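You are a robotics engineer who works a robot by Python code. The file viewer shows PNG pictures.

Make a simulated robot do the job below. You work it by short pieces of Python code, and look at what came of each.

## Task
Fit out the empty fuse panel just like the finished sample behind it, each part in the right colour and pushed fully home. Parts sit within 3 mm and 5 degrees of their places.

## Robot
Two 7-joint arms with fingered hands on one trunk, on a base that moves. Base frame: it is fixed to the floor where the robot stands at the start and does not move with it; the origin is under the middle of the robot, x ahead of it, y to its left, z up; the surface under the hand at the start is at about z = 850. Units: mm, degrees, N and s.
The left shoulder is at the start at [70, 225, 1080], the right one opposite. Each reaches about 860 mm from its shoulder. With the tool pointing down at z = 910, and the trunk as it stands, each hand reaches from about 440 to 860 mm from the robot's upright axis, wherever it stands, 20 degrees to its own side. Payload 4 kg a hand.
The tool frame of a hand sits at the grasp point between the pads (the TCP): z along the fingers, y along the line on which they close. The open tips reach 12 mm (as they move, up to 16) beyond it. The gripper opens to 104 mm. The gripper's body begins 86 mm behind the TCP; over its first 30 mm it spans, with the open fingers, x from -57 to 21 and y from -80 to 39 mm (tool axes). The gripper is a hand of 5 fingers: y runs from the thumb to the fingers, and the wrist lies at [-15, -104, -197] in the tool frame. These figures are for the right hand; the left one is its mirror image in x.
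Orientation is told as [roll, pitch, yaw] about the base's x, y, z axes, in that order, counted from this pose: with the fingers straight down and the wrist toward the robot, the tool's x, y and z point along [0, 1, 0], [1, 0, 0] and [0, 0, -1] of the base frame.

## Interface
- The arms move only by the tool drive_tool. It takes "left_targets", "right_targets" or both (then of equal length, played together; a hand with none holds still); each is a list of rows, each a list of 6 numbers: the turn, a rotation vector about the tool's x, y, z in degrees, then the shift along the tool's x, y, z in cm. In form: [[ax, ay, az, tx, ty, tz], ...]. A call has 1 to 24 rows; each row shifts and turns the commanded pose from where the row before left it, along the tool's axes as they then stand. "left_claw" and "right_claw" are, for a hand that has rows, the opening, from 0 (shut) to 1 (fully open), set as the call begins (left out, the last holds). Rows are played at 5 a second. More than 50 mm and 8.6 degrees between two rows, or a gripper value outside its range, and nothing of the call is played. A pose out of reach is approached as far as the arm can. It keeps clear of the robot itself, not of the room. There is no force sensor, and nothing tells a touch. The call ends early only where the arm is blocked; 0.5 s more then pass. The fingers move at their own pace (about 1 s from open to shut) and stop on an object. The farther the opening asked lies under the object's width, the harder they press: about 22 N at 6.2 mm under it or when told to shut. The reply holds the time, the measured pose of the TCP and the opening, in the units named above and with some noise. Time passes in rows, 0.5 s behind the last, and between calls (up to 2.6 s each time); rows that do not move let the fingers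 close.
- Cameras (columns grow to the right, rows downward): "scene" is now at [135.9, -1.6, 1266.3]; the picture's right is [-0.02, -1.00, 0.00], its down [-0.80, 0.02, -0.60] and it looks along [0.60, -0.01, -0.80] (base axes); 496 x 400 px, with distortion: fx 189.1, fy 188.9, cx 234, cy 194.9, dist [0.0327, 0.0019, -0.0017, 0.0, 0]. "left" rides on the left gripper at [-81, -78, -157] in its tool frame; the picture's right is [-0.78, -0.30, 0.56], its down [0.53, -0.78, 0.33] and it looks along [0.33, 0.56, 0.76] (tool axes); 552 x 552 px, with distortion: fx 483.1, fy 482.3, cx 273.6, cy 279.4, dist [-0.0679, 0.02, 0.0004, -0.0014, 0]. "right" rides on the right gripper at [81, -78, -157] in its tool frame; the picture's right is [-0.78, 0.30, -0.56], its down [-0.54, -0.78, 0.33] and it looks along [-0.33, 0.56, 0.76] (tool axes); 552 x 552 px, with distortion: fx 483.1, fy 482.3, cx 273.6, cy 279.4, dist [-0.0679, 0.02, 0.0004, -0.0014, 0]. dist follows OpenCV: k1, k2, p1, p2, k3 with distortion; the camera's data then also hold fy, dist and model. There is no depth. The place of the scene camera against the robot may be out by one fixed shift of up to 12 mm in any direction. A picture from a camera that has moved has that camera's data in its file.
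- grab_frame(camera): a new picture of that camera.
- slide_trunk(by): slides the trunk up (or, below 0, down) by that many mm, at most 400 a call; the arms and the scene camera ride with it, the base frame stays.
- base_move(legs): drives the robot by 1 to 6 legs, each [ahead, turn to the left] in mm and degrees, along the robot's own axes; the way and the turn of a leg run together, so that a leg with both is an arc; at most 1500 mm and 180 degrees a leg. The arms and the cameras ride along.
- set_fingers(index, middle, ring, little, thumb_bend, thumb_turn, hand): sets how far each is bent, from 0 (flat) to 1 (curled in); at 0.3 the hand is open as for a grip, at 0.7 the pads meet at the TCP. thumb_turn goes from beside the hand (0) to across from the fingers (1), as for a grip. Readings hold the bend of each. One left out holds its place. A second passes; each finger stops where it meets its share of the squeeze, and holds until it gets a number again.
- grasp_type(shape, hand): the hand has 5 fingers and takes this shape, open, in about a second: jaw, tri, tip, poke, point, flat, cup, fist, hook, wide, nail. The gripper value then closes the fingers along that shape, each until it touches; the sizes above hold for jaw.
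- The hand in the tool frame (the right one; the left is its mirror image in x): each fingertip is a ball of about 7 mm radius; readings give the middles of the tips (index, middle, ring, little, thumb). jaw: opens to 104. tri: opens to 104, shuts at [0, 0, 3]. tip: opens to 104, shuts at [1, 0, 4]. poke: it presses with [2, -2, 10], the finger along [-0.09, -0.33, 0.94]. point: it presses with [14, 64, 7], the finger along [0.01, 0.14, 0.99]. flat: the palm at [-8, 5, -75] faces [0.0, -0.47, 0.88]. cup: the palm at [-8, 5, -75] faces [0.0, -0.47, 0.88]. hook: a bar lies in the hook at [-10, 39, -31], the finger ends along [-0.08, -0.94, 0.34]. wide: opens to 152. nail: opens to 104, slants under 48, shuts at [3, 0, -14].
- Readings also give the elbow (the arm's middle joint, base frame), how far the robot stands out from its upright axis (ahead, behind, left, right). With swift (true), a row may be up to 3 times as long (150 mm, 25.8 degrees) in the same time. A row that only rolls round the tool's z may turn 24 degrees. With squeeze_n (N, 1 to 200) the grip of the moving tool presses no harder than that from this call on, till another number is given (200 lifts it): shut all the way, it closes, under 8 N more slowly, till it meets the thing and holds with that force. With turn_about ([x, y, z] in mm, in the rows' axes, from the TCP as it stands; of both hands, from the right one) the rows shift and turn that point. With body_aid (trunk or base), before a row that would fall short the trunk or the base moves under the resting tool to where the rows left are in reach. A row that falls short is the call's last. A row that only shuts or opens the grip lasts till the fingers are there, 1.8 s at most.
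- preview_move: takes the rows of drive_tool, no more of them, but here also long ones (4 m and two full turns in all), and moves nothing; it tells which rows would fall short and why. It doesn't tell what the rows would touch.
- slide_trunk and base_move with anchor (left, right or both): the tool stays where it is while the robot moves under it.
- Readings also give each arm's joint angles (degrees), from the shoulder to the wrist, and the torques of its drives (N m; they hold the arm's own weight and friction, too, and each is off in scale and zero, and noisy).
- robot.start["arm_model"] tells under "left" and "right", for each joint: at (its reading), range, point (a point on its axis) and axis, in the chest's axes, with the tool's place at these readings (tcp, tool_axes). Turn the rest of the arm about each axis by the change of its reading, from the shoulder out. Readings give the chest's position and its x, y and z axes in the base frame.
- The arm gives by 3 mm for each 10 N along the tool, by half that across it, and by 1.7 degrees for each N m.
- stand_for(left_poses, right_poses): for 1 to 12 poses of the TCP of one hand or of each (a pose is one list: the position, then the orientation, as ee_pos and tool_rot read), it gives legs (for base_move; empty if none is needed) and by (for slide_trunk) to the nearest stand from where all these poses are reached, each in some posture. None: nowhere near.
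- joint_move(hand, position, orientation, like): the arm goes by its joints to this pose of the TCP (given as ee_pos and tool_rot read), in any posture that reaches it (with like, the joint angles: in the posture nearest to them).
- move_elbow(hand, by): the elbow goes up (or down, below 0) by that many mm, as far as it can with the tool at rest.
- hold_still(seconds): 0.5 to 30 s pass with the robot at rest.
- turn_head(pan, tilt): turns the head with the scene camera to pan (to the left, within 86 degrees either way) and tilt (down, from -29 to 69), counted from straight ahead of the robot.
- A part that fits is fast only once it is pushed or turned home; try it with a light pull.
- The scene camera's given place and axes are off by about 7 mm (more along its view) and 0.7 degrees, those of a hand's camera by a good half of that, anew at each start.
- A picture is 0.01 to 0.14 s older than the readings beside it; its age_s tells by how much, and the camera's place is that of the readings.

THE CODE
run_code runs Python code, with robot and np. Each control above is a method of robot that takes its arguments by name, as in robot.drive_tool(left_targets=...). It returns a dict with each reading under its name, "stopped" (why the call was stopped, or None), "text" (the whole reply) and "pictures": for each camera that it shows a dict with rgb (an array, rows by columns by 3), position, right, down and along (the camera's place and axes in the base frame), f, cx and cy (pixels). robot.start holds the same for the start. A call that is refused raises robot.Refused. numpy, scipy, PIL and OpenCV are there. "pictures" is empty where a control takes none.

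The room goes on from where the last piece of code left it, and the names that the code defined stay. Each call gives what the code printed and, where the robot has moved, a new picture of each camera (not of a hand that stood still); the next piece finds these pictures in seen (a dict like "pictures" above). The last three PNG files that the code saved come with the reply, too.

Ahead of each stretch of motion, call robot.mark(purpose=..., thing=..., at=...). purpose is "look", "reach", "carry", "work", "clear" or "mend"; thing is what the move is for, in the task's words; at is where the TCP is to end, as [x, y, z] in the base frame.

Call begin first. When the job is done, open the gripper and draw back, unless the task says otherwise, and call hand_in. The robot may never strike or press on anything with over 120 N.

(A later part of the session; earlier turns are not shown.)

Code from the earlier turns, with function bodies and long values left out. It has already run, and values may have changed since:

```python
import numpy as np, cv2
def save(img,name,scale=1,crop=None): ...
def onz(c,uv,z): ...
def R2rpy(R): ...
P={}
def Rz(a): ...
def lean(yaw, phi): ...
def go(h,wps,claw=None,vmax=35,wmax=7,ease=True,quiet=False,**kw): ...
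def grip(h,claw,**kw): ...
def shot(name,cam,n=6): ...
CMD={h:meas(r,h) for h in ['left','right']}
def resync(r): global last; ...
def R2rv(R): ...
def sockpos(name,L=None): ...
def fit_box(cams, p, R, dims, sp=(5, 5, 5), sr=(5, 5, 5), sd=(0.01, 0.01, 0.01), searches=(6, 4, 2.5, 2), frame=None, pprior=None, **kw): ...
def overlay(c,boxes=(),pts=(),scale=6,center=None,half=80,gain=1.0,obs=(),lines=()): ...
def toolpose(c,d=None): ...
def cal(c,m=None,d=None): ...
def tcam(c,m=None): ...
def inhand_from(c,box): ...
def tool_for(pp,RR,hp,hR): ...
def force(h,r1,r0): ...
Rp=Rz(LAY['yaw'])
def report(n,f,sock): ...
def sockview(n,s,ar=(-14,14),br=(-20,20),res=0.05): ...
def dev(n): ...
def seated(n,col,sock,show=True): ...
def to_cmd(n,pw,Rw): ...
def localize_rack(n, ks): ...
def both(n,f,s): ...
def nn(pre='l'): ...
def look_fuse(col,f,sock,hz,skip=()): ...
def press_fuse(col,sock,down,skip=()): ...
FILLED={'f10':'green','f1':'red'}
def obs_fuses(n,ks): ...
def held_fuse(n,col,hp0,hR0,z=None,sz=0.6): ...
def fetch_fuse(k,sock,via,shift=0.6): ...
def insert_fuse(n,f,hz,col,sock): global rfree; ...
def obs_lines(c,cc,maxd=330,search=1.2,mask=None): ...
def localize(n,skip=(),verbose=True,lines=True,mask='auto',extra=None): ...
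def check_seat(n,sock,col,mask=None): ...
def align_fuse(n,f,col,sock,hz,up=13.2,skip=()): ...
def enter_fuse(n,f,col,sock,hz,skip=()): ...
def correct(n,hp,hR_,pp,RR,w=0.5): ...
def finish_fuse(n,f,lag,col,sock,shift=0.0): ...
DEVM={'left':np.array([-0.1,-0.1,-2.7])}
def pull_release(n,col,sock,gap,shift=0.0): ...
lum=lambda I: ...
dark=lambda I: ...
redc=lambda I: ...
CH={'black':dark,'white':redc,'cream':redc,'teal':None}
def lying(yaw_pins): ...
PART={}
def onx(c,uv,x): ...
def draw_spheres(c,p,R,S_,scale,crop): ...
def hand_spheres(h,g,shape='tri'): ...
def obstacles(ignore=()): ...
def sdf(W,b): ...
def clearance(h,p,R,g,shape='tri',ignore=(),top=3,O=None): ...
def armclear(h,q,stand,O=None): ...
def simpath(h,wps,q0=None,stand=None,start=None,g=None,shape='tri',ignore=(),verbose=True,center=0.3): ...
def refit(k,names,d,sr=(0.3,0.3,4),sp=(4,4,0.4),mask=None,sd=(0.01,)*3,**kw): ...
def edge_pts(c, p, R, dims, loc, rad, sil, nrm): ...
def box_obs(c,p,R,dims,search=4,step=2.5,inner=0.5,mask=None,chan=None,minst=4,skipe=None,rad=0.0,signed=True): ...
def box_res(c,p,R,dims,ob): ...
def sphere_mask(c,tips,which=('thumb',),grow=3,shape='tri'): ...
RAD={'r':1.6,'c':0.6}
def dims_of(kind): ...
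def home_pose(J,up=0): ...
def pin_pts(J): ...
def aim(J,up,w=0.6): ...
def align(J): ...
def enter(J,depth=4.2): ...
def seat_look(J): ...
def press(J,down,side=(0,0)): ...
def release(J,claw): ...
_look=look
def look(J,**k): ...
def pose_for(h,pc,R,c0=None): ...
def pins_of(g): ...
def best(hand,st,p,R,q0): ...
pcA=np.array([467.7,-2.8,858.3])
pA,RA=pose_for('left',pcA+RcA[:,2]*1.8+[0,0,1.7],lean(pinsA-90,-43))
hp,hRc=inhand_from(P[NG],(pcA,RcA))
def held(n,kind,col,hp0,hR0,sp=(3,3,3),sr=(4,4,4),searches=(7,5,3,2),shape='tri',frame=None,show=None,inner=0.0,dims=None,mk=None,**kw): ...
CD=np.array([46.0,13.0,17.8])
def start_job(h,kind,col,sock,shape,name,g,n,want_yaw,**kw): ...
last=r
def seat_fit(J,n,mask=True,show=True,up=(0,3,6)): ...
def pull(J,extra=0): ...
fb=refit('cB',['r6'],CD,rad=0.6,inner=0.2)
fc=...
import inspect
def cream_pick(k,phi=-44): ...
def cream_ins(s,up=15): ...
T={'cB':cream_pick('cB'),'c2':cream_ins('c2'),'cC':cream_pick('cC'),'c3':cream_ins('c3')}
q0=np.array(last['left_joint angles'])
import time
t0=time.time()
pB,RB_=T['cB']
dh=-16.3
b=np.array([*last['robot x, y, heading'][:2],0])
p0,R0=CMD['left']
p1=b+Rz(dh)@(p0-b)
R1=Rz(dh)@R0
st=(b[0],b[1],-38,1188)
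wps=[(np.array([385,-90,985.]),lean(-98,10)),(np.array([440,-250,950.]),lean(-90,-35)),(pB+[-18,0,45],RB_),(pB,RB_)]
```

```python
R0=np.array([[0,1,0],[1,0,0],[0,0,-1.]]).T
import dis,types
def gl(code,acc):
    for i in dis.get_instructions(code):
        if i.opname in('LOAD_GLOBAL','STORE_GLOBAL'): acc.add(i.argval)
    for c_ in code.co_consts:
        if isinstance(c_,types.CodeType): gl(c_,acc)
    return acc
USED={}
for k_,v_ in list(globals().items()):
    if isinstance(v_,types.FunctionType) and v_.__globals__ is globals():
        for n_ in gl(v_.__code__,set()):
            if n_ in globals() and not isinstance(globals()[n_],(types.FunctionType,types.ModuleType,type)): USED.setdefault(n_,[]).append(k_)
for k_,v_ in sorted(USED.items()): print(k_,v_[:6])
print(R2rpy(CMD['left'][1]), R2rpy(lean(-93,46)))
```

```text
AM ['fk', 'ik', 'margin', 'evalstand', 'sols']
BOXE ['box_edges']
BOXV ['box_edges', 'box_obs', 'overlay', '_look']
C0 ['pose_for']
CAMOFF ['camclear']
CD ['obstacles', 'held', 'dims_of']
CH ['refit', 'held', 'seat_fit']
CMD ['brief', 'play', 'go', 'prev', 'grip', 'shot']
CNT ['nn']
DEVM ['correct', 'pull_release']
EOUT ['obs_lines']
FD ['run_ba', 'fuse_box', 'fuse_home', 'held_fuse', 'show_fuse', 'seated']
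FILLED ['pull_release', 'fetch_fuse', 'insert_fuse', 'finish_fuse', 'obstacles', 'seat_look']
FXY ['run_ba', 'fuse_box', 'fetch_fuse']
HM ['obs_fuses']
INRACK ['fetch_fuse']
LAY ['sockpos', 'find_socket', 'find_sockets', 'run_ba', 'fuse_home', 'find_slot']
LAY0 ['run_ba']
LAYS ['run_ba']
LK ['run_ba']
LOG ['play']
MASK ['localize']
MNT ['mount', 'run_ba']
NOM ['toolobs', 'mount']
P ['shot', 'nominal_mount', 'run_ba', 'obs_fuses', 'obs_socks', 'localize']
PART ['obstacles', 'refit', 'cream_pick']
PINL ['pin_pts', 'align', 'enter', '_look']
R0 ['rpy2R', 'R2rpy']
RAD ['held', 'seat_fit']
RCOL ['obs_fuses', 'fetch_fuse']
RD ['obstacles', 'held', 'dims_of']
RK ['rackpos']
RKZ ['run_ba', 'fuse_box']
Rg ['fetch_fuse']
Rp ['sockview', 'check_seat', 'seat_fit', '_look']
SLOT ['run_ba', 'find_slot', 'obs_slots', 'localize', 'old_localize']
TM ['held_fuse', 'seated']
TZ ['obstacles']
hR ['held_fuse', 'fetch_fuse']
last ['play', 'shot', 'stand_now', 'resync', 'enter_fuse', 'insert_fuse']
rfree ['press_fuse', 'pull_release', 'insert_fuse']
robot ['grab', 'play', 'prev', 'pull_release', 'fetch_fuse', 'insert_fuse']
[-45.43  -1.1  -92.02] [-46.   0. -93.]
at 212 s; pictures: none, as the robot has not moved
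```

```python
def after_turn(h,dh):
    b=np.array([*last['robot x, y, heading'][:2],0]);p,R=CMD[h]
    return (b[0],b[1],last['robot x, y, heading'][2]+dh,last['chest position'][2]),(b+Rz(dh)@(p-b),Rz(dh)@R)
st,s0=after_turn('left',-16.3);print(s0[0],R2rpy(s0[1]))
wps=[(np.array([385,-90,985.]),lean(-98,10)),(np.array([440,-250,950.]),lean(-90,-35)),(pB+[-18,0,45],RB_),(pB,RB_)]
simpath('left',wps,stand=st,start=s0,g=0.54,shape='tip',ignore=('cB',))
print(cream_pick('cA') , pA, R2rpy(RA), pcA)
print(P['l192']['cmd'][0] if 'l192' in P else '')
for n in ['l185','l186','l187','l188','l189','l190','l191','l192','l193','l194','l195','l196','l197']:
    if n in P: print(n,P[n]['cmd'][0],R2rpy(P[n]['cmd'][1]),toolpose(P[n])[0], P[n].keys() if n=='l185' else '')
```

```text
[342.67  78.46 952.31] [ -45.43   -1.1  -108.32]
  err 0.0 margin 34 q [ 77.  48. -74.  98.  99. -63. -11.] elb [ 408.  312. 1139.] cam 107
  err 0.0 margin 44 q [ 81.  21. -89.  86.  39. -59.  15.] elb [ 391.  160. 1139.] cam 107
  err 0.0 margin 34 q [ 77.  11. -93.  71.  26. -55.  17.] elb [ 360.  109. 1113.] cam 107
  err 0.0 margin 32 q [ 73.   9. -94.  63.  23. -49.  18.] elb [ 351.  106. 1090.] cam 107
  hand (0.1, 'table', 'index0') arm (84.3, 'srelays')
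(array([466.34,  -6.87, 862.87]), array([[ 0.27,  0.92,  0.27],
       [ 0.66, -0.38,  0.64],
       [ 0.69,  0.  , -0.72]])) [466.78  -7.03 862.63] [ 43.    0.  -22.9] [467.7  -2.8 858.3]
[341.   222.84 901.97]
l185 [393.6  56.9 944.1] [ 17.3   0.5 -23.7] [393.91  55.76 944.62] dict_keys(['position', 'right', 'down', 'along', 'f', 'cx', 'cy', 'fy', 'dist', 'model', 'age_s', 'rgb', 'cmd', 'meas', 'q', 'tips', 'cam', 'corr', 'sobs', 'slobs', 'sd'])
l186 [467.25  -5.18 894.62] [ 43.     0.   -22.43] [466.91  -8.04 895.55] 
l187 [467.12  -4.17 861.7 ] [ 42.83   0.11 -22.9 ] [467.26  -4.58 863.28] 
l188 [466.62  -6.17 860.1 ] [ 42.83   0.11 -22.9 ] [466.51  -9.07 861.71] 
l189 [466.62  -6.17 910.1 ] [ 42.83   0.11 -22.9 ] [465.88  -8.51 910.15] 
l190 [339.13 222.12 906.3 ] [-46.69  -1.7  -92.48] [337.78 220.33 907.57] 
l191 [339.13 222.12 906.3 ] [-46.69  -1.7  -92.48] [337.78 220.32 907.58] 
l192 [341.   222.84 901.97] [-45.72  -1.03 -92.  ] [339.57 220.95 903.45] 
l193 [341.06 222.9  896.37] [-45.43  -1.1  -92.02] [340.12 221.17 898.94] 
l194 [341.06 222.9  884.37] [-45.43  -1.1  -92.02] [341.2  221.07 892.14] 
l195 [341.56 222.9  874.37] [-45.43  -1.1  -92.02] [341.75 220.97 886.29] 
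l196 [341.56 222.9  891.81] [-45.43  -1.1  -92.02] [339.84 221.91 891.  ] 
l197 [341.56 207.9  952.31] [-45.43  -1.1  -92.02] [340.27 205.97 953.83]
at 212 s; pictures: none, as the robot has not moved
```

```python
wps=[(np.array([395,-100,975.]),lean(-98,5)),(np.array([463,-270,925.]),lean(-90,-38)),(pB+[0,0,32],RB_)]
simpath('left',wps,stand=st,start=s0,g=0.54,shape='tip')
robot.mark(purpose='reach',thing='cream part',at=list(pB))
r=robot.base_move(legs=[[0,-16.3]]);resync(r);print(r['stopped'],r['robot x, y, heading'],CMD['left'][0])
DEVM['left']=np.zeros(3)
r=go('left',wps)
n=nn();shot(n,'left');print(n)
c=P[n];cc=cal(c)
save(overlay(cc,[(PART['cB']['p'],PART['cB']['R'],CD)],half=120,scale=4),'a.png')
```

```text
err 0.0 margin 34 q [ 77.  46. -75.  98.  93. -61. -11.] elb [ 409.  306. 1137.] cam 107
  err 0.0 margin 40 q [ 78.  17. -89.  77.  35. -55.  12.] elb [ 380.  142. 1121.] cam 107
  err 0.0 margin 33 q [ 75.  10. -91.  67.  26. -52.  15.] elb [ 358.  110. 1102.] cam 107
  hand (19.6, 'cB', 'index0') arm (81.9, 'srelays')
None [-110.4, 139.0, -38.1] [341.9  75.8 953.5]
t=216.9 left pos [ 478.6 -297.5  893.9] rot [44.2, 0.0, -88.6] dev [ 1.5 -0.4 -0.8] rdev [ 0.  -0.2 -0.1] open 57.1 q [75.1, 10.7, -91.4, 66.8, 25.6, -51.7, 14.5] elb [357.4, 109.6, 1101.1] chestz 1187.2 stopped None
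l198
at 217 s; pictures: scene, right, left, a.png
```

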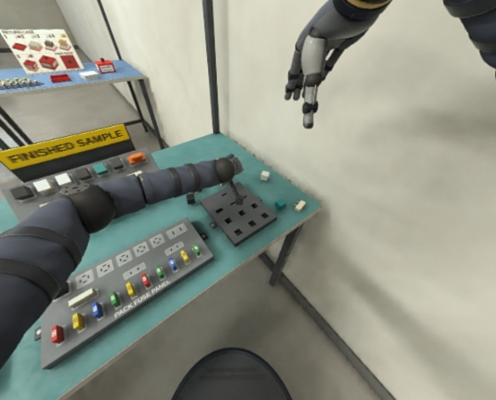

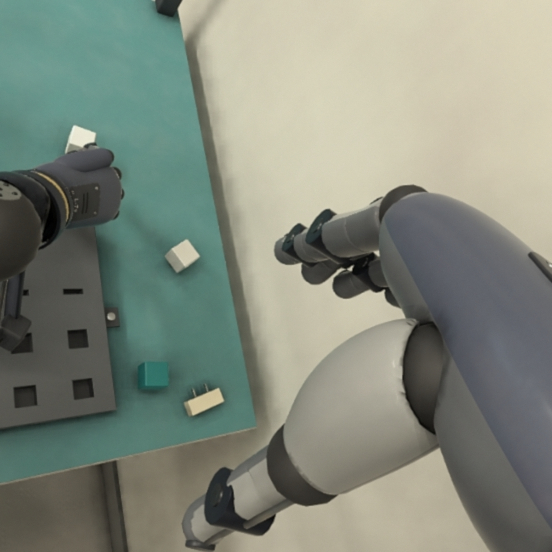

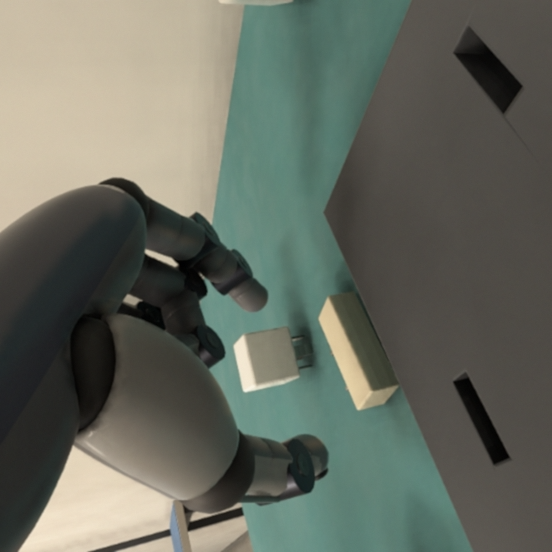

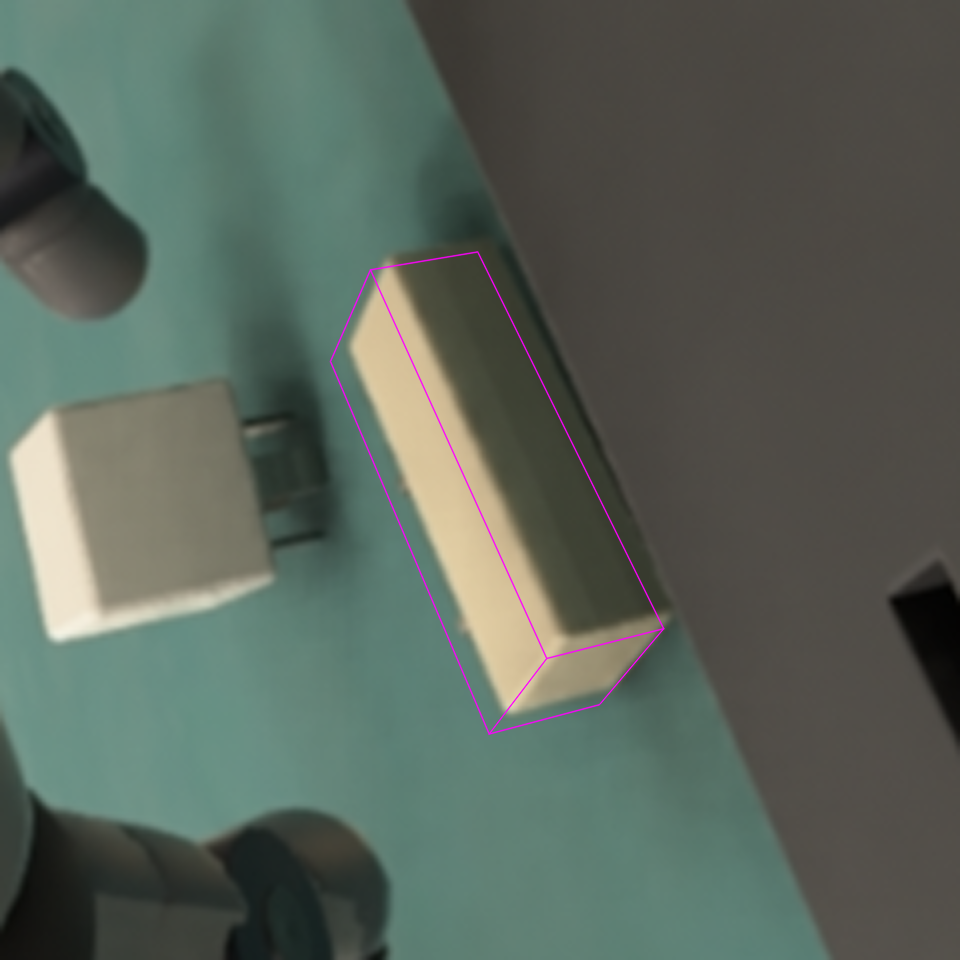

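```python
shot('r7','right')
c=P['l198'];cc=cal(c)
g=PART['cB']
f=fit_box([cc],g['p']+[-2,-2,0],g['R'],CD,sp=(4,4,0.7),sr=(0.3,0.3,4),chan=CH['cream'],searches=(8,6,4,2.5,1.5),step=2,rad=0.6,inner=0.6,minst=2.5)
print(f['p'],pins_of(f),f['n'],f['inl'],f['sd'])
save(overlay(cc,[(f['p'],f['R'],CD)],half=100,scale=5,obs=f['obs']),'a.png')
O=obstacles();print(O['tray'])
# tray corner seen at (325,213)
print(onz(cc,(324.5,213),872.4), onz(cc,(471,551),872.4),onz(cc,(411,0),872.4))
print(toolpose(c)[0])
```

```text
[ 480.19 -297.1   856.59] 1.3748989381628642 187 0.9144385026737968 [0.39 0.14 0.2  0.18 0.2  0.33 0.01 0.01 0.01]
(array([ 336. , -235. ,  862.4]), array([[ 1.  ,  0.05,  0.  ],
       [-0.05,  1.  , -0.  ],
       [-0.  ,  0.  ,  1.  ]]), array([208., 178.,  20.]))
[[ 430.91 -330.14  872.4 ]] [[ 438.6  -216.03  872.4 ]] [[ 353.62 -327.2   872.4 ]]
[ 478.29 -296.69  894.41]
at 217 s; pictures: a.png
```

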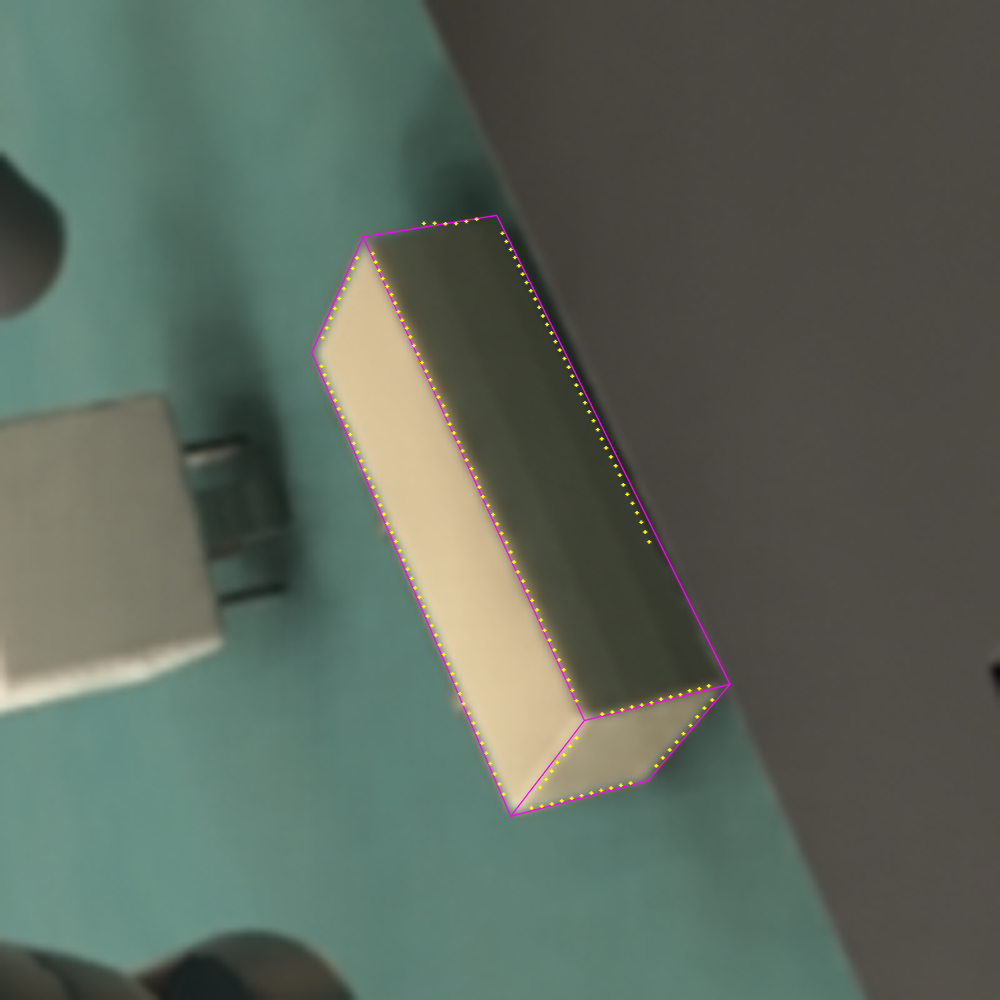

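```python
pcB=f['p']+1.6*f['R'][:,2]+[0,0,1.5]
Rw=lean(pins_of(f)-90,-44)
pw,_=pose_for('left',pcB,Rw,np.array([0,-1.5,3.6]))
pcm,Rcm=to_cmd('l198',pw,Rw);print(pw,pcm,R2rpy(Rcm))
fB=f
r=go('left',[(pcm,Rcm)],vmax=20)
n=nn();shot(n,'left');print(n,r['left_fingertips'])
c=P[n];cc=cal(c)
mk=sphere_mask(c,c['tips'],('thumb',),-3,'tip')
f=fit_box([cc],fB['p'],fB['R'],CD,sp=(2,2,2),sr=(1,1,2),chan=CH['cream'],searches=(7,5,3,2),step=2,rad=0.6,inner=0.4,minst=2.5,mask=mk)
print(f['p'],pins_of(f),f['n'],f['inl'],f['sd']);print(inhand_from(c,(f['p'],f['R'])))
save(overlay(cc,[(f['p'],f['R'],CD)],half=100,scale=5,obs=f['obs']),'a.png')
```

```text
[ 476.13 -298.7   860.67] [ 474.98 -299.1   860.95] [ 43.83  -0.01 -88.53]
t=217.7 left pos [ 477.4 -296.7  861.9] rot [44.2, 0.0, -88.6] dev [2.4 2.4 0.9] rdev [ 0.  -0.4 -0.1] open 57.1 q [72.4, 9.0, -93.3, 63.1, 22.4, -48.7, 17.4] elb [349.6, 103.2, 1090.3] chestz 1188.8 stopped None
l199 [[0.1, 34.8, 4.3], [7.9, -3.8, -47.7], [24.7, -7.2, -55.4], [35.9, -8.2, -61.8], [0.5, -37.1, 2.2]]
[ 480.76 -296.08  857.61] 0.9425865856521422 128 0.9921875 [0.9  0.29 0.27 0.25 0.3  0.74 0.01 0.01 0.01]
(array([-0.41, -0.75,  5.55]), array([[-0.  ,  0.69, -0.72],
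       [ 1.  , -0.  , -0.01],
       [-0.01, -0.72, -0.69]]))
at 218 s; pictures: scene, left, a.png
```

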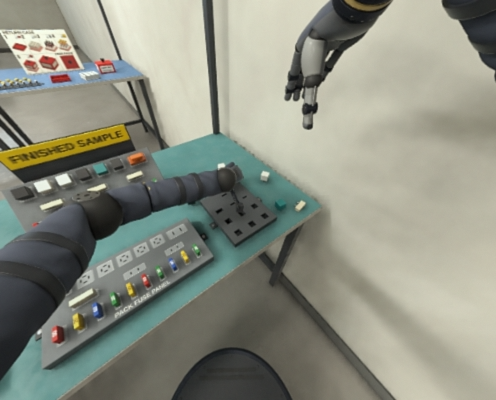

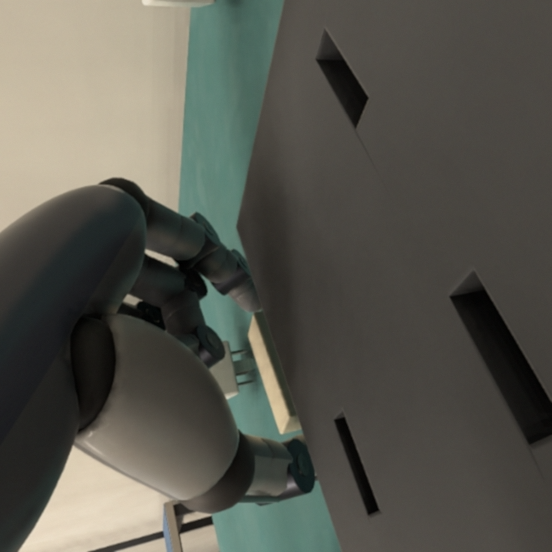

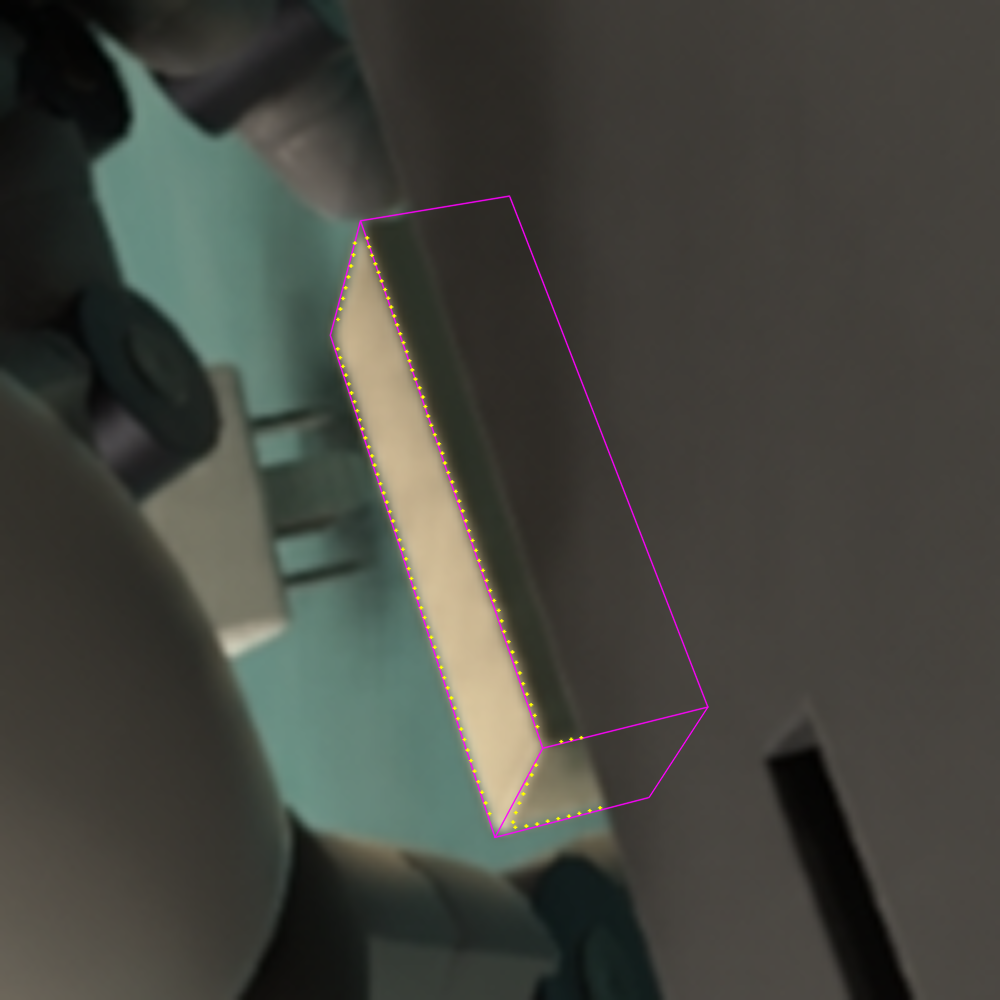

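```python
r=grip('left',0.0,squeeze_n=10);print(r['left_opening'],r['left_fingertips'])
PART['cB']['gone']=True
robot.mark(purpose='carry',thing='cream part',at=list(T['c2'][0]))
p_,R_=CMD['left']
r=go('left',[(p_+[0,0,50],R_)],vmax=25)
n=nn();shot(n,'left');print(n,r['left_fingertips'])
g=held(n,'c','cream',np.array([-0.4,-1.7,5.5]),hRc,shape='tip',inner=0.4,sp=(2,0.25,2),sr=(2,1,2),minst=2.5)
save(overlay(tcam(P[n]),[(g['p'],g['R'],CD)],half=100,scale=5,obs=g['obs']),'a.png')
```

```text
t=218.6 left pos [ 476.9 -297.   861.4] rot [44.1, 0.0, -88.7] dev [1.9 2.1 0.4] rdev [ 0.  -0.3 -0.2] open 41.9 q [72.4, 9.0, -93.2, 63.1, 22.4, -48.6, 17.3] elb [348.3, 105.9, 1084.2] chestz 1188.6 stopped None
41.9 [[-0.8, 27.2, 3.6], [7.9, -3.8, -47.7], [24.7, -7.2, -55.4], [35.9, -8.2, -61.8], [0.3, -30.6, 3.4]]
t=219.9 left pos [ 476.4 -298.3  908.7] rot [44.1, 0.0, -88.7] dev [ 1.4  0.8 -2.3] rdev [ 0.  -0.3 -0.2] open 39.1 q [76.4, 10.7, -90.9, 67.7, 26.9, -53.0, 13.8] elb [360.1, 111.0, 1109.9] chestz 1188.5 stopped None
l200 [[-0.3, 25.9, 3.3], [9.1, -3.1, -56.7], [25.4, -6.3, -62.9], [35.5, -5.0, -69.2], [0.5, -30.0, 3.0]]
 in hand [ 0.27 -1.72  5.11] [ 0.23 -0.72 -0.41] n 132 inl 0.98 sd [0.23 0.23 0.42 0.49 0.3  0.31]
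at 220 s; pictures: scene, left, a.png
```

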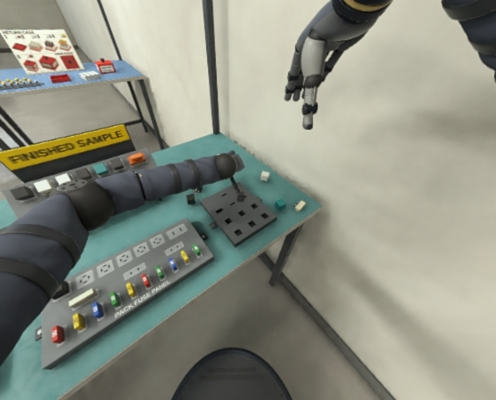

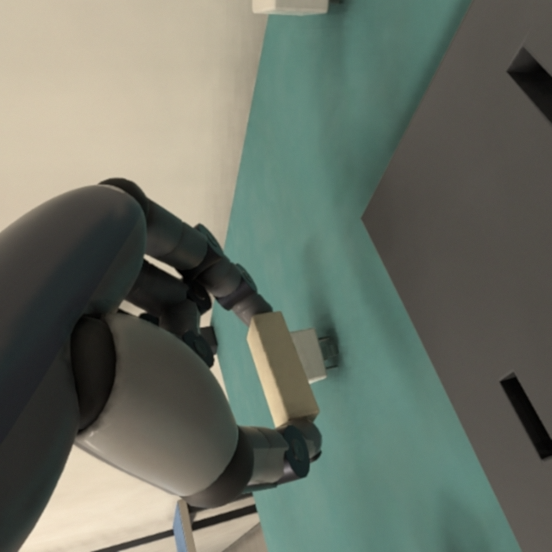

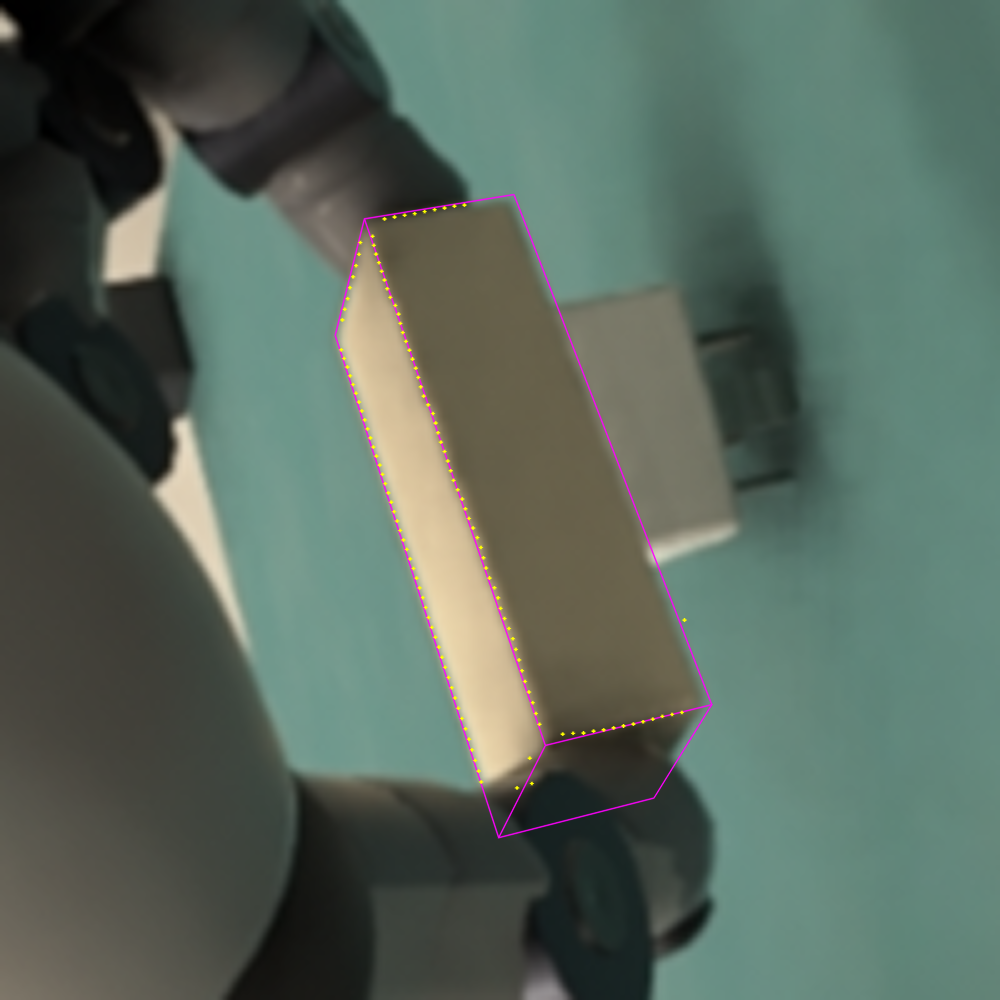

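```python
J=start_job('left','c','cream','c2','tip','cream part',g,n,-93,inner=0.4,gain=1.1,sr=1.0)
print(J['yaw'])
for w in (0,0.6,1): 
    a=aim(J,20,w);print(a[0],R2rpy(a[1]))
print(tool_for(*home_pose(J),J['hp'],J['hR'])[0])
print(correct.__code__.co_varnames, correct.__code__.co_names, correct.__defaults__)
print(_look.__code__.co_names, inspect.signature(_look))
a=aim(J,20,0)
wps=[(np.array([440,-215,960.]),lean(-90,-25)),(np.array([350,40,965.]),lean(-93,32)),(a[0]+[0,0,22],a[1]),a]
simpath('left',wps,g=0.4,shape='tip')
```

```text
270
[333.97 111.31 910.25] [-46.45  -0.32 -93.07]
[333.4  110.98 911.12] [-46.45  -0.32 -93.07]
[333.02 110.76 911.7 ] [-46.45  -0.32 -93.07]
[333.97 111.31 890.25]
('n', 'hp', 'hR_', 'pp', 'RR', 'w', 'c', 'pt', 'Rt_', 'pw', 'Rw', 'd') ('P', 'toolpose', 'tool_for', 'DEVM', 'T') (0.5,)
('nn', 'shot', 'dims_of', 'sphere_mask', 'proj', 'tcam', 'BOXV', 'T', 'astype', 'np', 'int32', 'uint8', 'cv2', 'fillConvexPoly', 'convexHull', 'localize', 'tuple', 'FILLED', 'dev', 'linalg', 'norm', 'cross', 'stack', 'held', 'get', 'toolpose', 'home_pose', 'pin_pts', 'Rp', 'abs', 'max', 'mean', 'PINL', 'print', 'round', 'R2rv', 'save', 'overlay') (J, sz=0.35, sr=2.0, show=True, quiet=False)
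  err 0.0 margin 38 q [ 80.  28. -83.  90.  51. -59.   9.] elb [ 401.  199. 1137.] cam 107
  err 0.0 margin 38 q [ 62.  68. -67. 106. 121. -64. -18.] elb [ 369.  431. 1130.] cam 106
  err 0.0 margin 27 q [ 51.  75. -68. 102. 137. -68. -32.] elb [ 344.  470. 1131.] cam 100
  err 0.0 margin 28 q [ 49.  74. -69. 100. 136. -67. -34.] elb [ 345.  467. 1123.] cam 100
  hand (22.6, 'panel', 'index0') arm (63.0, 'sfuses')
at 220 s; pictures: none, as the robot has not moved
```

```python
r=go('left',wps)
look(J)
```

```text
t=223.6 left pos [334.8 113.2 909.3] rot [-46.2, -0.4, -93.1] dev [ 0.8  1.9 -0.9] rdev [-0.1 -0.2 -0. ] open 40.1 q [50.9, 74.5, -70.8, 100.0, 137.0, -67.0, -35.4] elb [344.3, 468.6, 1125.9] chestz 1189.1 stopped None
l201 sock 0 slots 1 rms 0.06 lines 151 0.12 corr [-1.36 -0.36  0.57  0.08  0.04  0.02]
 tool [333.02 112.64 910.12] dev [-0.95  1.34 -0.13]
 in hand [ 0.43 -2.1   5.25] [-0.26 -0.36  1.18] n 186 inl 0.99 sd [0.02 0.07 0.32 0.43 0.22 0.14] 
 body [-1.02  1.67 19.67] rot [-0.81  0.6  -0.63] tips [-1.23  1.36] err 1.36 tipz 7.64
at 224 s; pictures: scene, left, a.png
```

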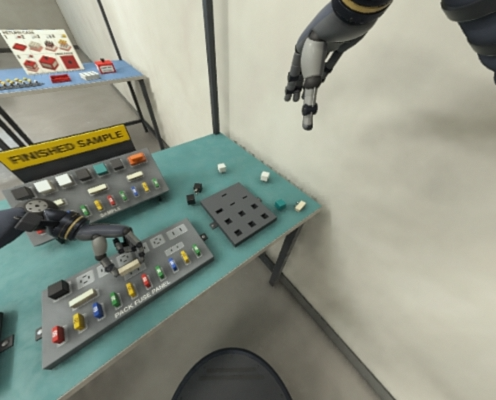

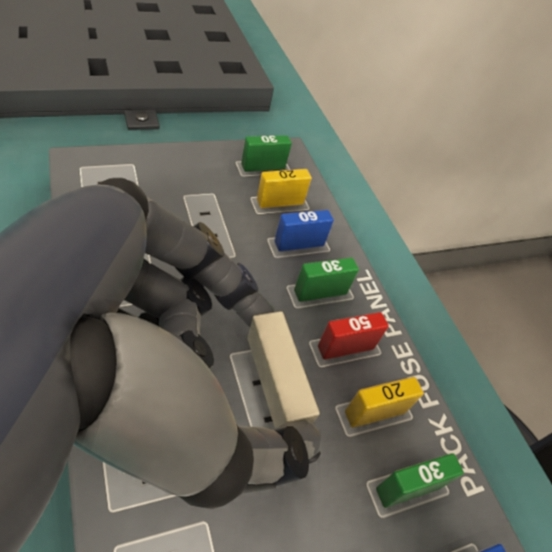

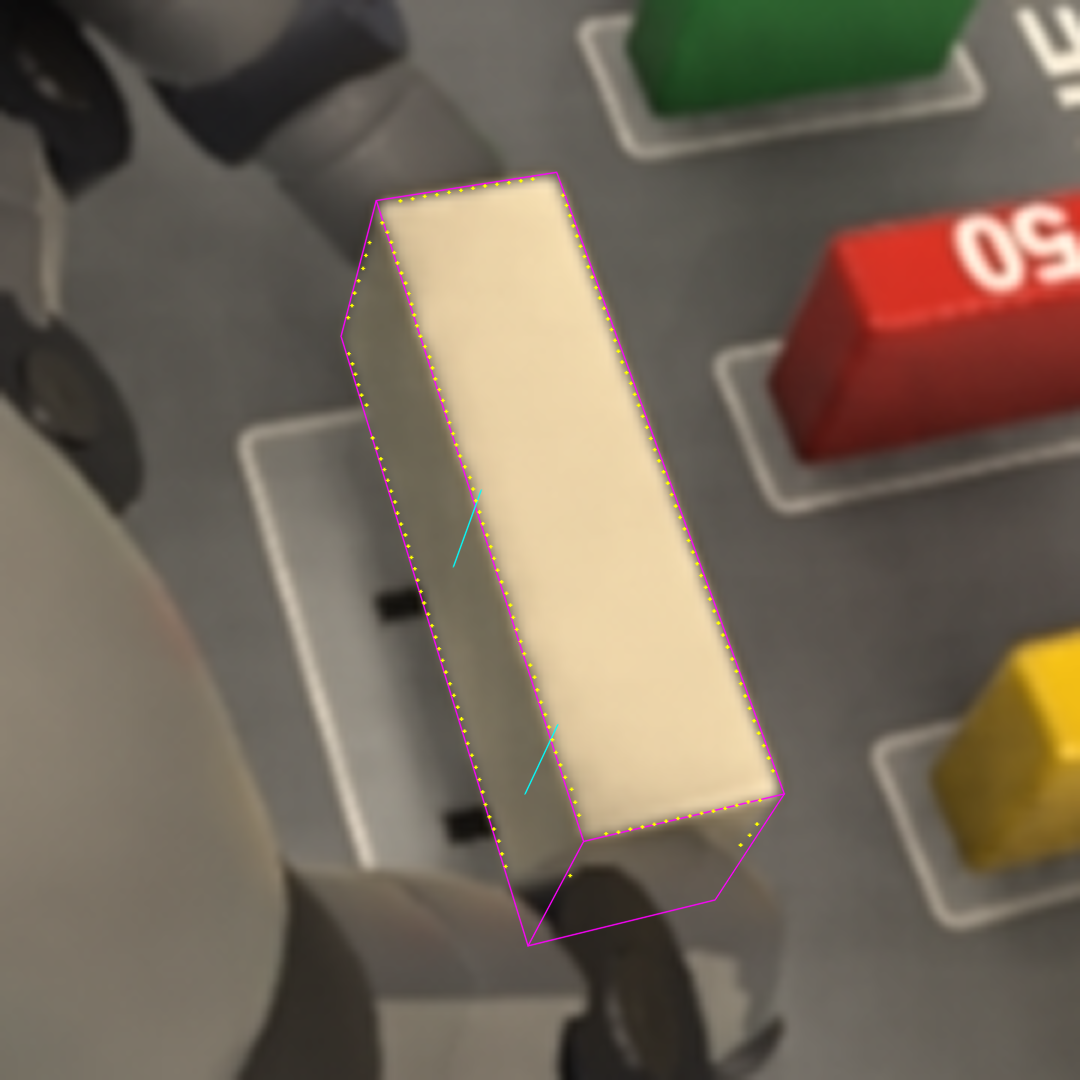

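```python
for s_ in ['f4','f5','f6','f7','f8','f9','f10']: print(s_,check_seat('l201',s_,FILLED[s_]))
DEVM['left']=np.array([-0.95,1.0,0.2])
robot.mark(purpose='work',thing='cream part',at=list(tool_for(*home_pose(J),J['hp'],J['hR'])[0]))
align(J)
if J['err']<0.6: enter(J)
```

```text
f4 (array([-0.1 ,  0.1 , -0.13]), array([ 0.3, -0.2,  0.3]), 108, 0.93)
f5 (array([-0.1 ,  0.08,  0.25]), array([-0.3,  0. ,  0.4]), 102, 0.87)
f6 (array([-0.01, -0.06,  0.39]), array([-0.5, -0.2,  0.5]), 86, 0.79)
f7 (array([ 0.01, -0.07,  0.45]), array([-1.1, -0. ,  0.4]), 79, 0.86)
f8 (array([ 0.01, -0.05,  1.13]), array([-0.8, -0. ,  0.2]), 74, 0.86)
f9 (array([ 0.09, -0.08,  1.4 ]), array([-1.2,  0.5,  0.1]), 77, 0.91)
f10 (array([ 0.02, -0.03,  0.54]), array([-0.7, -0.3, -0. ]), 52, 0.71)
l202 sock 0 slots 2 rms 0.04 lines 188 0.11 corr [-0.9  -0.03  0.09  0.06  0.01  0.03]
 tool [333.87 111.04 903.55] dev [-1.01  1.34 -0.23]
 in hand [ 0.21 -1.8   5.36] [ 0.36 -0.18 -0.83] n 188 inl 0.99 sd [0.02 0.06 0.31 0.42 0.22 0.14] 
 body [-0.29 -0.16 13.18] rot [1.03 0.06 0.37] tips [-0.34  0.22] err 0.4 tipz 1.15
 F [-0.37 -0.53  3.13]
l203 sock 0 slots 3 rms 0.07 lines 169 0.12 corr [-1.49  0.4   0.01  0.05  0.05  0.03]
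 tool [334.72 110.81 899.22] dev [-0.42  0.79  0.91]
 in hand [-0.09 -1.82  5.37] [-0.24 -0.73 -0.59] n 188 inl 1.0 sd [0.02 0.06 0.31 0.42 0.21 0.14] 
 body [ 0.37 -0.36  9.  ] rot [0.13 0.67 0.39] tips [ 0.12 -0.33] err 0.33 tipz -3.03
 lag 1.15
at 226 s; pictures: scene, left, a.png
```

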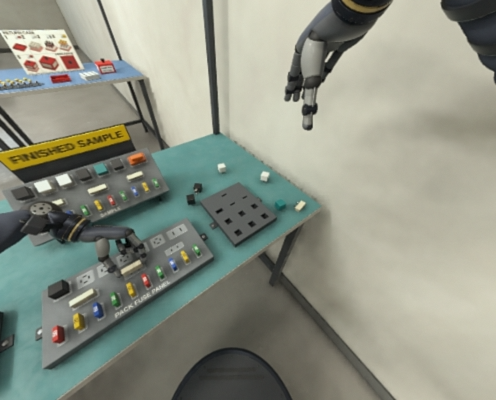

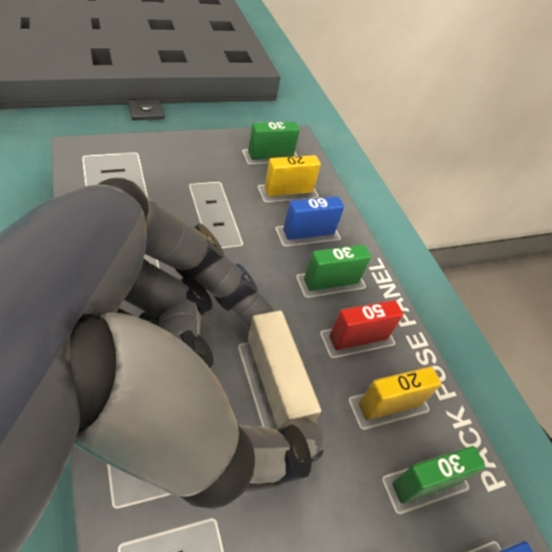

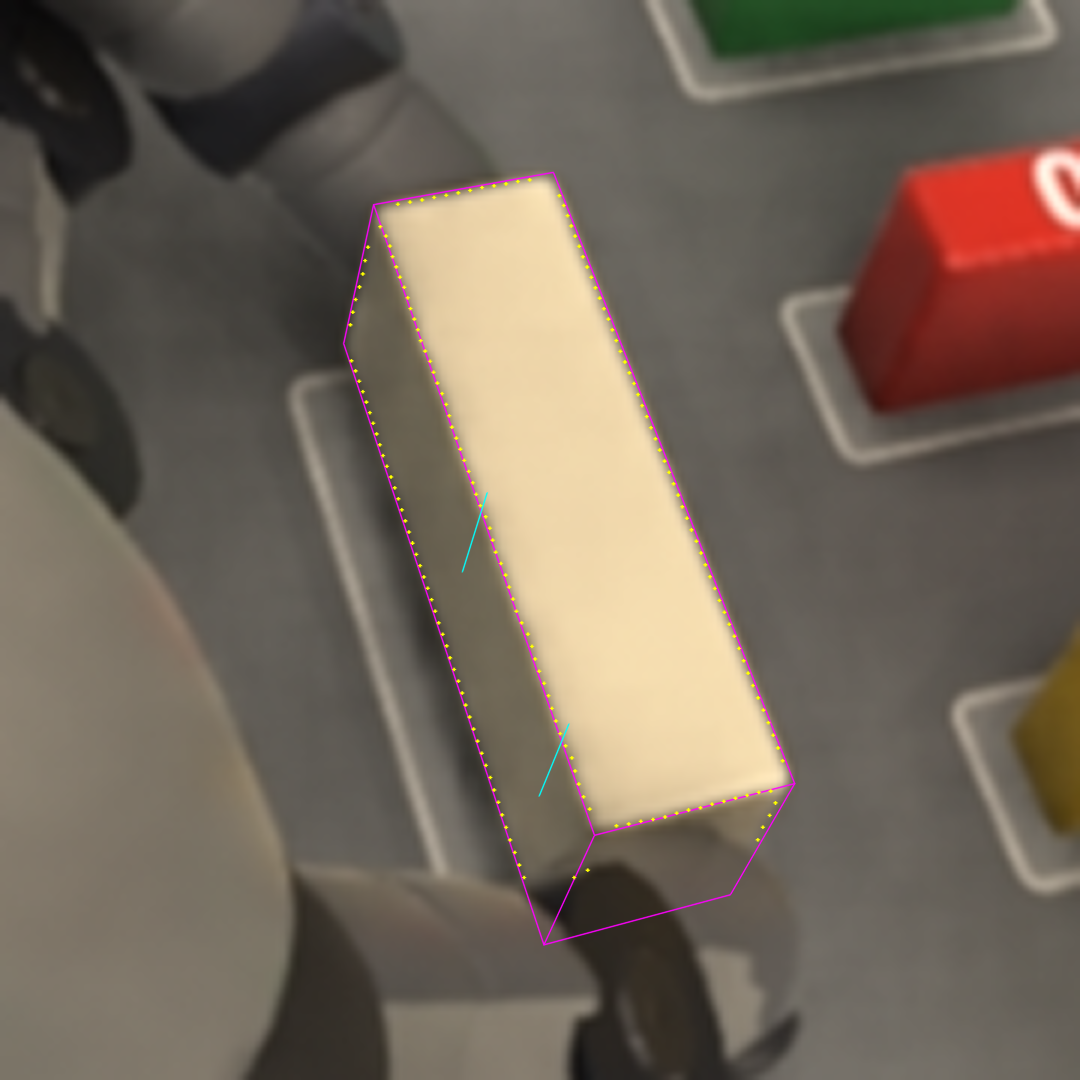

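```python
press(J,21.5)
print(J['gap'],J['F'])
if J['gap']<0.5: pull(J,1.5)
```

```text
F [-3.19 -1.14 30.78] open 37.2
l204 sock 1 slots 3 rms 0.08 lines 198 0.1 corr [-0.19  0.07  0.44  0.1   0.02  0.01]
 tool [334.87 109.36 887.53] dev [-0.28 -0.66 10.73]
 seat [ 0.2  -0.36  0.32] [1.04 0.35 2.42] 143 0.94 in hand [-2.54 -3.21  3.56]
0.3167275996316903 [-3.19 -1.14 30.78]
 pull F [ -0.84   0.34 -12.99]
l205 sock 1 slots 3 rms 0.06 lines 196 0.11 corr [-0.73  0.13  0.5   0.1   0.02  0.03]
 tool [333.66 110.83 891.7 ] dev [-1.49  0.81 -3.07]
 seat [ 0.01 -0.03  0.44] [0.03 0.14 0.37] 140 0.98 in hand [ 1.16 -2.2   5.59]
 gap 0.32 -> 0.44
at 228 s; pictures: scene, left, a.png
```

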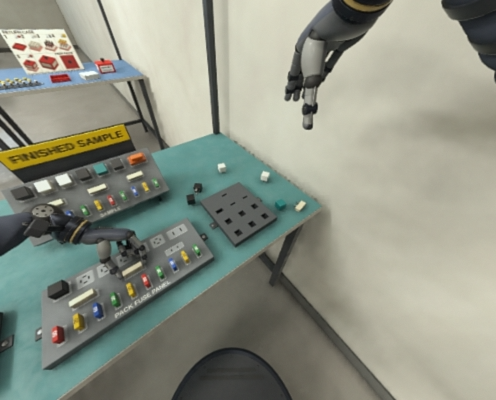

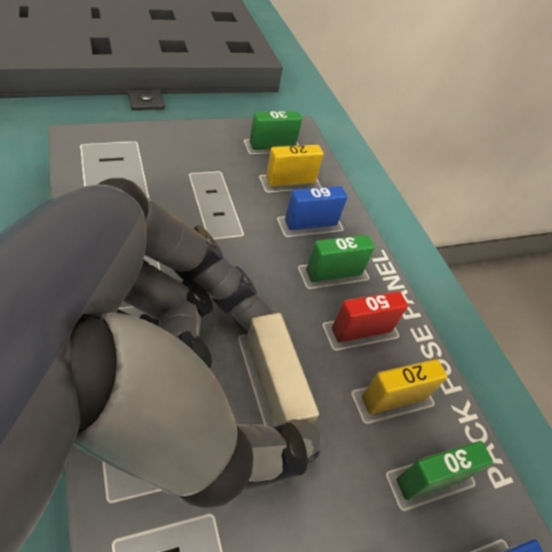

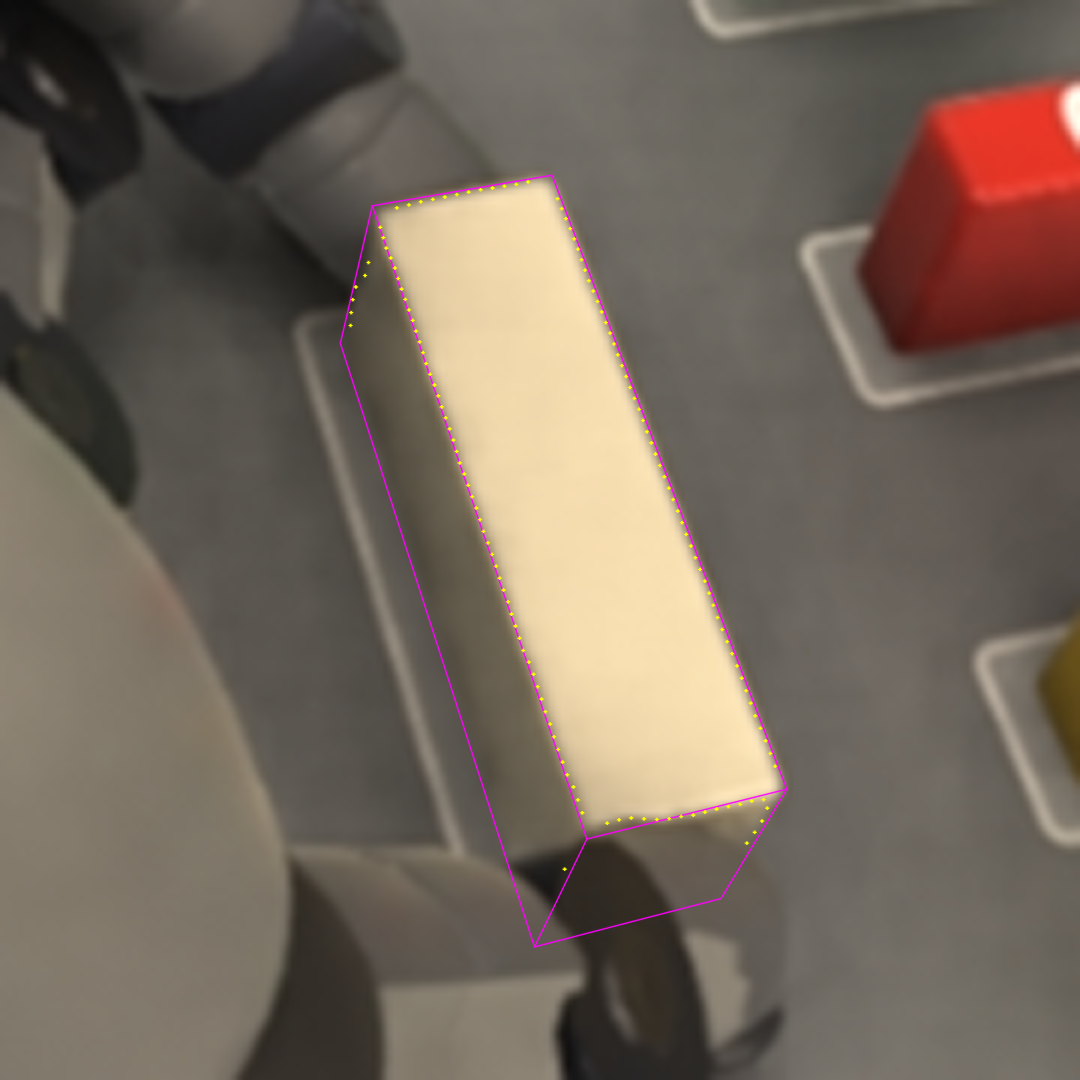

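```python
def free_seat(n,sock,kind='c',col='cream',yaw=270,inner=0.4,shape='tip',sp=(1.5,1.5,3),mask=True):
    c=P[n];cc=cal(c);JJ=dict(kind=kind,sock=sock,yaw=yaw);p,R=home_pose(JJ)
    mk=sphere_mask(c,c['tips'],('thumb',),-3,shape) if mask else None
    g=fit_box([cc],p,R,dims_of(kind),sp=sp,sr=(1.5,1.5,2),chan=CH[col],mask=mk,rad=RAD[kind],inner=inner,step=2,searches=(5,3,2),minst=2.5,skipe=(lambda a,b:a[2]<0 and b[2]<0))
    print(n,sock,((g['p']-p)@Rp).round(2),R2rv(g['R']@R.T).round(1),g['n'],round(g['inl'],2),g['sd'][:3],'tool',toolpose(c)[0]-sockpos(sock),'meas',c['meas'][0]-sockpos(sock),'corr',c['corr'][:3])
    return g
for n_ in ['l193','l194','l195','l196','l197']: 
    try: free_seat(n_,'c1')
    except Exception as e: print(n_,e)
for n_ in ['l204','l205']: free_seat(n_,'c2')
ims=[]
for n_,s_ in (('l196','c1'),('l205','c2')):
    cc=cal(P[n_]);ims.append(overlay(cc,[],center=sockpos(s_)+[0,0,5],half=60,scale=6,gain=1.6))
save(np.hstack(ims),'a.png')
for s_ in ['f4','f5','f6','f7','f8','f9','f10']: print(s_,check_seat('l205',s_,FILLED[s_]))
```

```text
l193 c1 [ 0.58 -0.93 -1.43] [ 0.9  0.9 -3.2] 31 0.97 [0.6  0.84 2.23] tool [ 3.57 -1.85 21.34] meas [ 4.15 -1.72 20.7 ] corr [-0.74  0.3   0.15]
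l194 c1 [-0.42 -0.83  3.17] [0.  0.7 1.9] 143 0.97 [0.39 0.47 0.84] tool [ 4.65 -1.95 14.54] meas [ 5.75 -1.72 14.  ] corr [-1.25  0.48  0.86]
l195 c1 [-0.23 -0.21 -0.77] [-0.2  0.6  1.9] 141 0.97 [0.4  0.48 0.84] tool [ 5.2  -2.05  8.69] meas [ 6.55 -2.62  7.4 ] corr [-1.24 -0.16  0.68]
l196 c1 [-0.11 -0.07 -0.54] [0.2 0.6 1.6] 139 0.96 [0.41 0.49 0.89] tool [ 3.29 -1.11 13.4 ] meas [ 4.85 -0.72 13.6 ] corr [-2.19  0.51  0.34]
l197 c1 [0.19 0.37 0.38] [-0.5  0.3  0.9] 54 0.93 [0.45 0.45 1.24] tool [  3.72 -17.05  76.23] meas [  4.55 -16.02  75.8 ] corr [-1.06 -0.01  0.53]
l204 c2 [-0.27 -0.88 -0.54] [1.  1.4 2.5] 143 0.97 [0.43 0.46 0.84] tool [ 4.3  -3.82  9.93] meas [ 4.73 -2.69  9.9 ] corr [-0.19  0.07  0.44]
l205 c2 [-0.13 -0.2   0.14] [-0.2  0.4  0.5] 140 0.98 [0.4  0.45 0.86] tool [ 3.09 -2.36 14.1 ] meas [ 4.03 -1.69 13.4 ] corr [-0.73  0.13  0.5 ]
f4 (array([-0.11,  0.07, -0.2 ]), array([ 0.4, -0.3,  0.3]), 123, 0.91)
f5 (array([-0.08,  0.04,  0.21]), array([-0.3, -0.1,  0.4]), 118, 0.86)
f6 (array([-0.  , -0.07,  0.38]), array([-0.7, -0.3,  0.5]), 95, 0.81)
f7 (array([ 0.01, -0.07,  0.45]), array([-1.2, -0.1,  0.3]), 86, 0.81)
f8 (array([ 0.02, -0.05,  1.12]), array([-0.9,  0.1,  0.4]), 79, 0.91)
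f9 (array([ 0.1 , -0.08,  1.4 ]), array([-1.2,  0.5,  0.1]), 81, 0.91)
f10 (array([ 0.02, -0.03,  0.56]), array([-0.7, -0.3, -0.1]), 55, 0.71)
at 228 s; pictures: a.png
```

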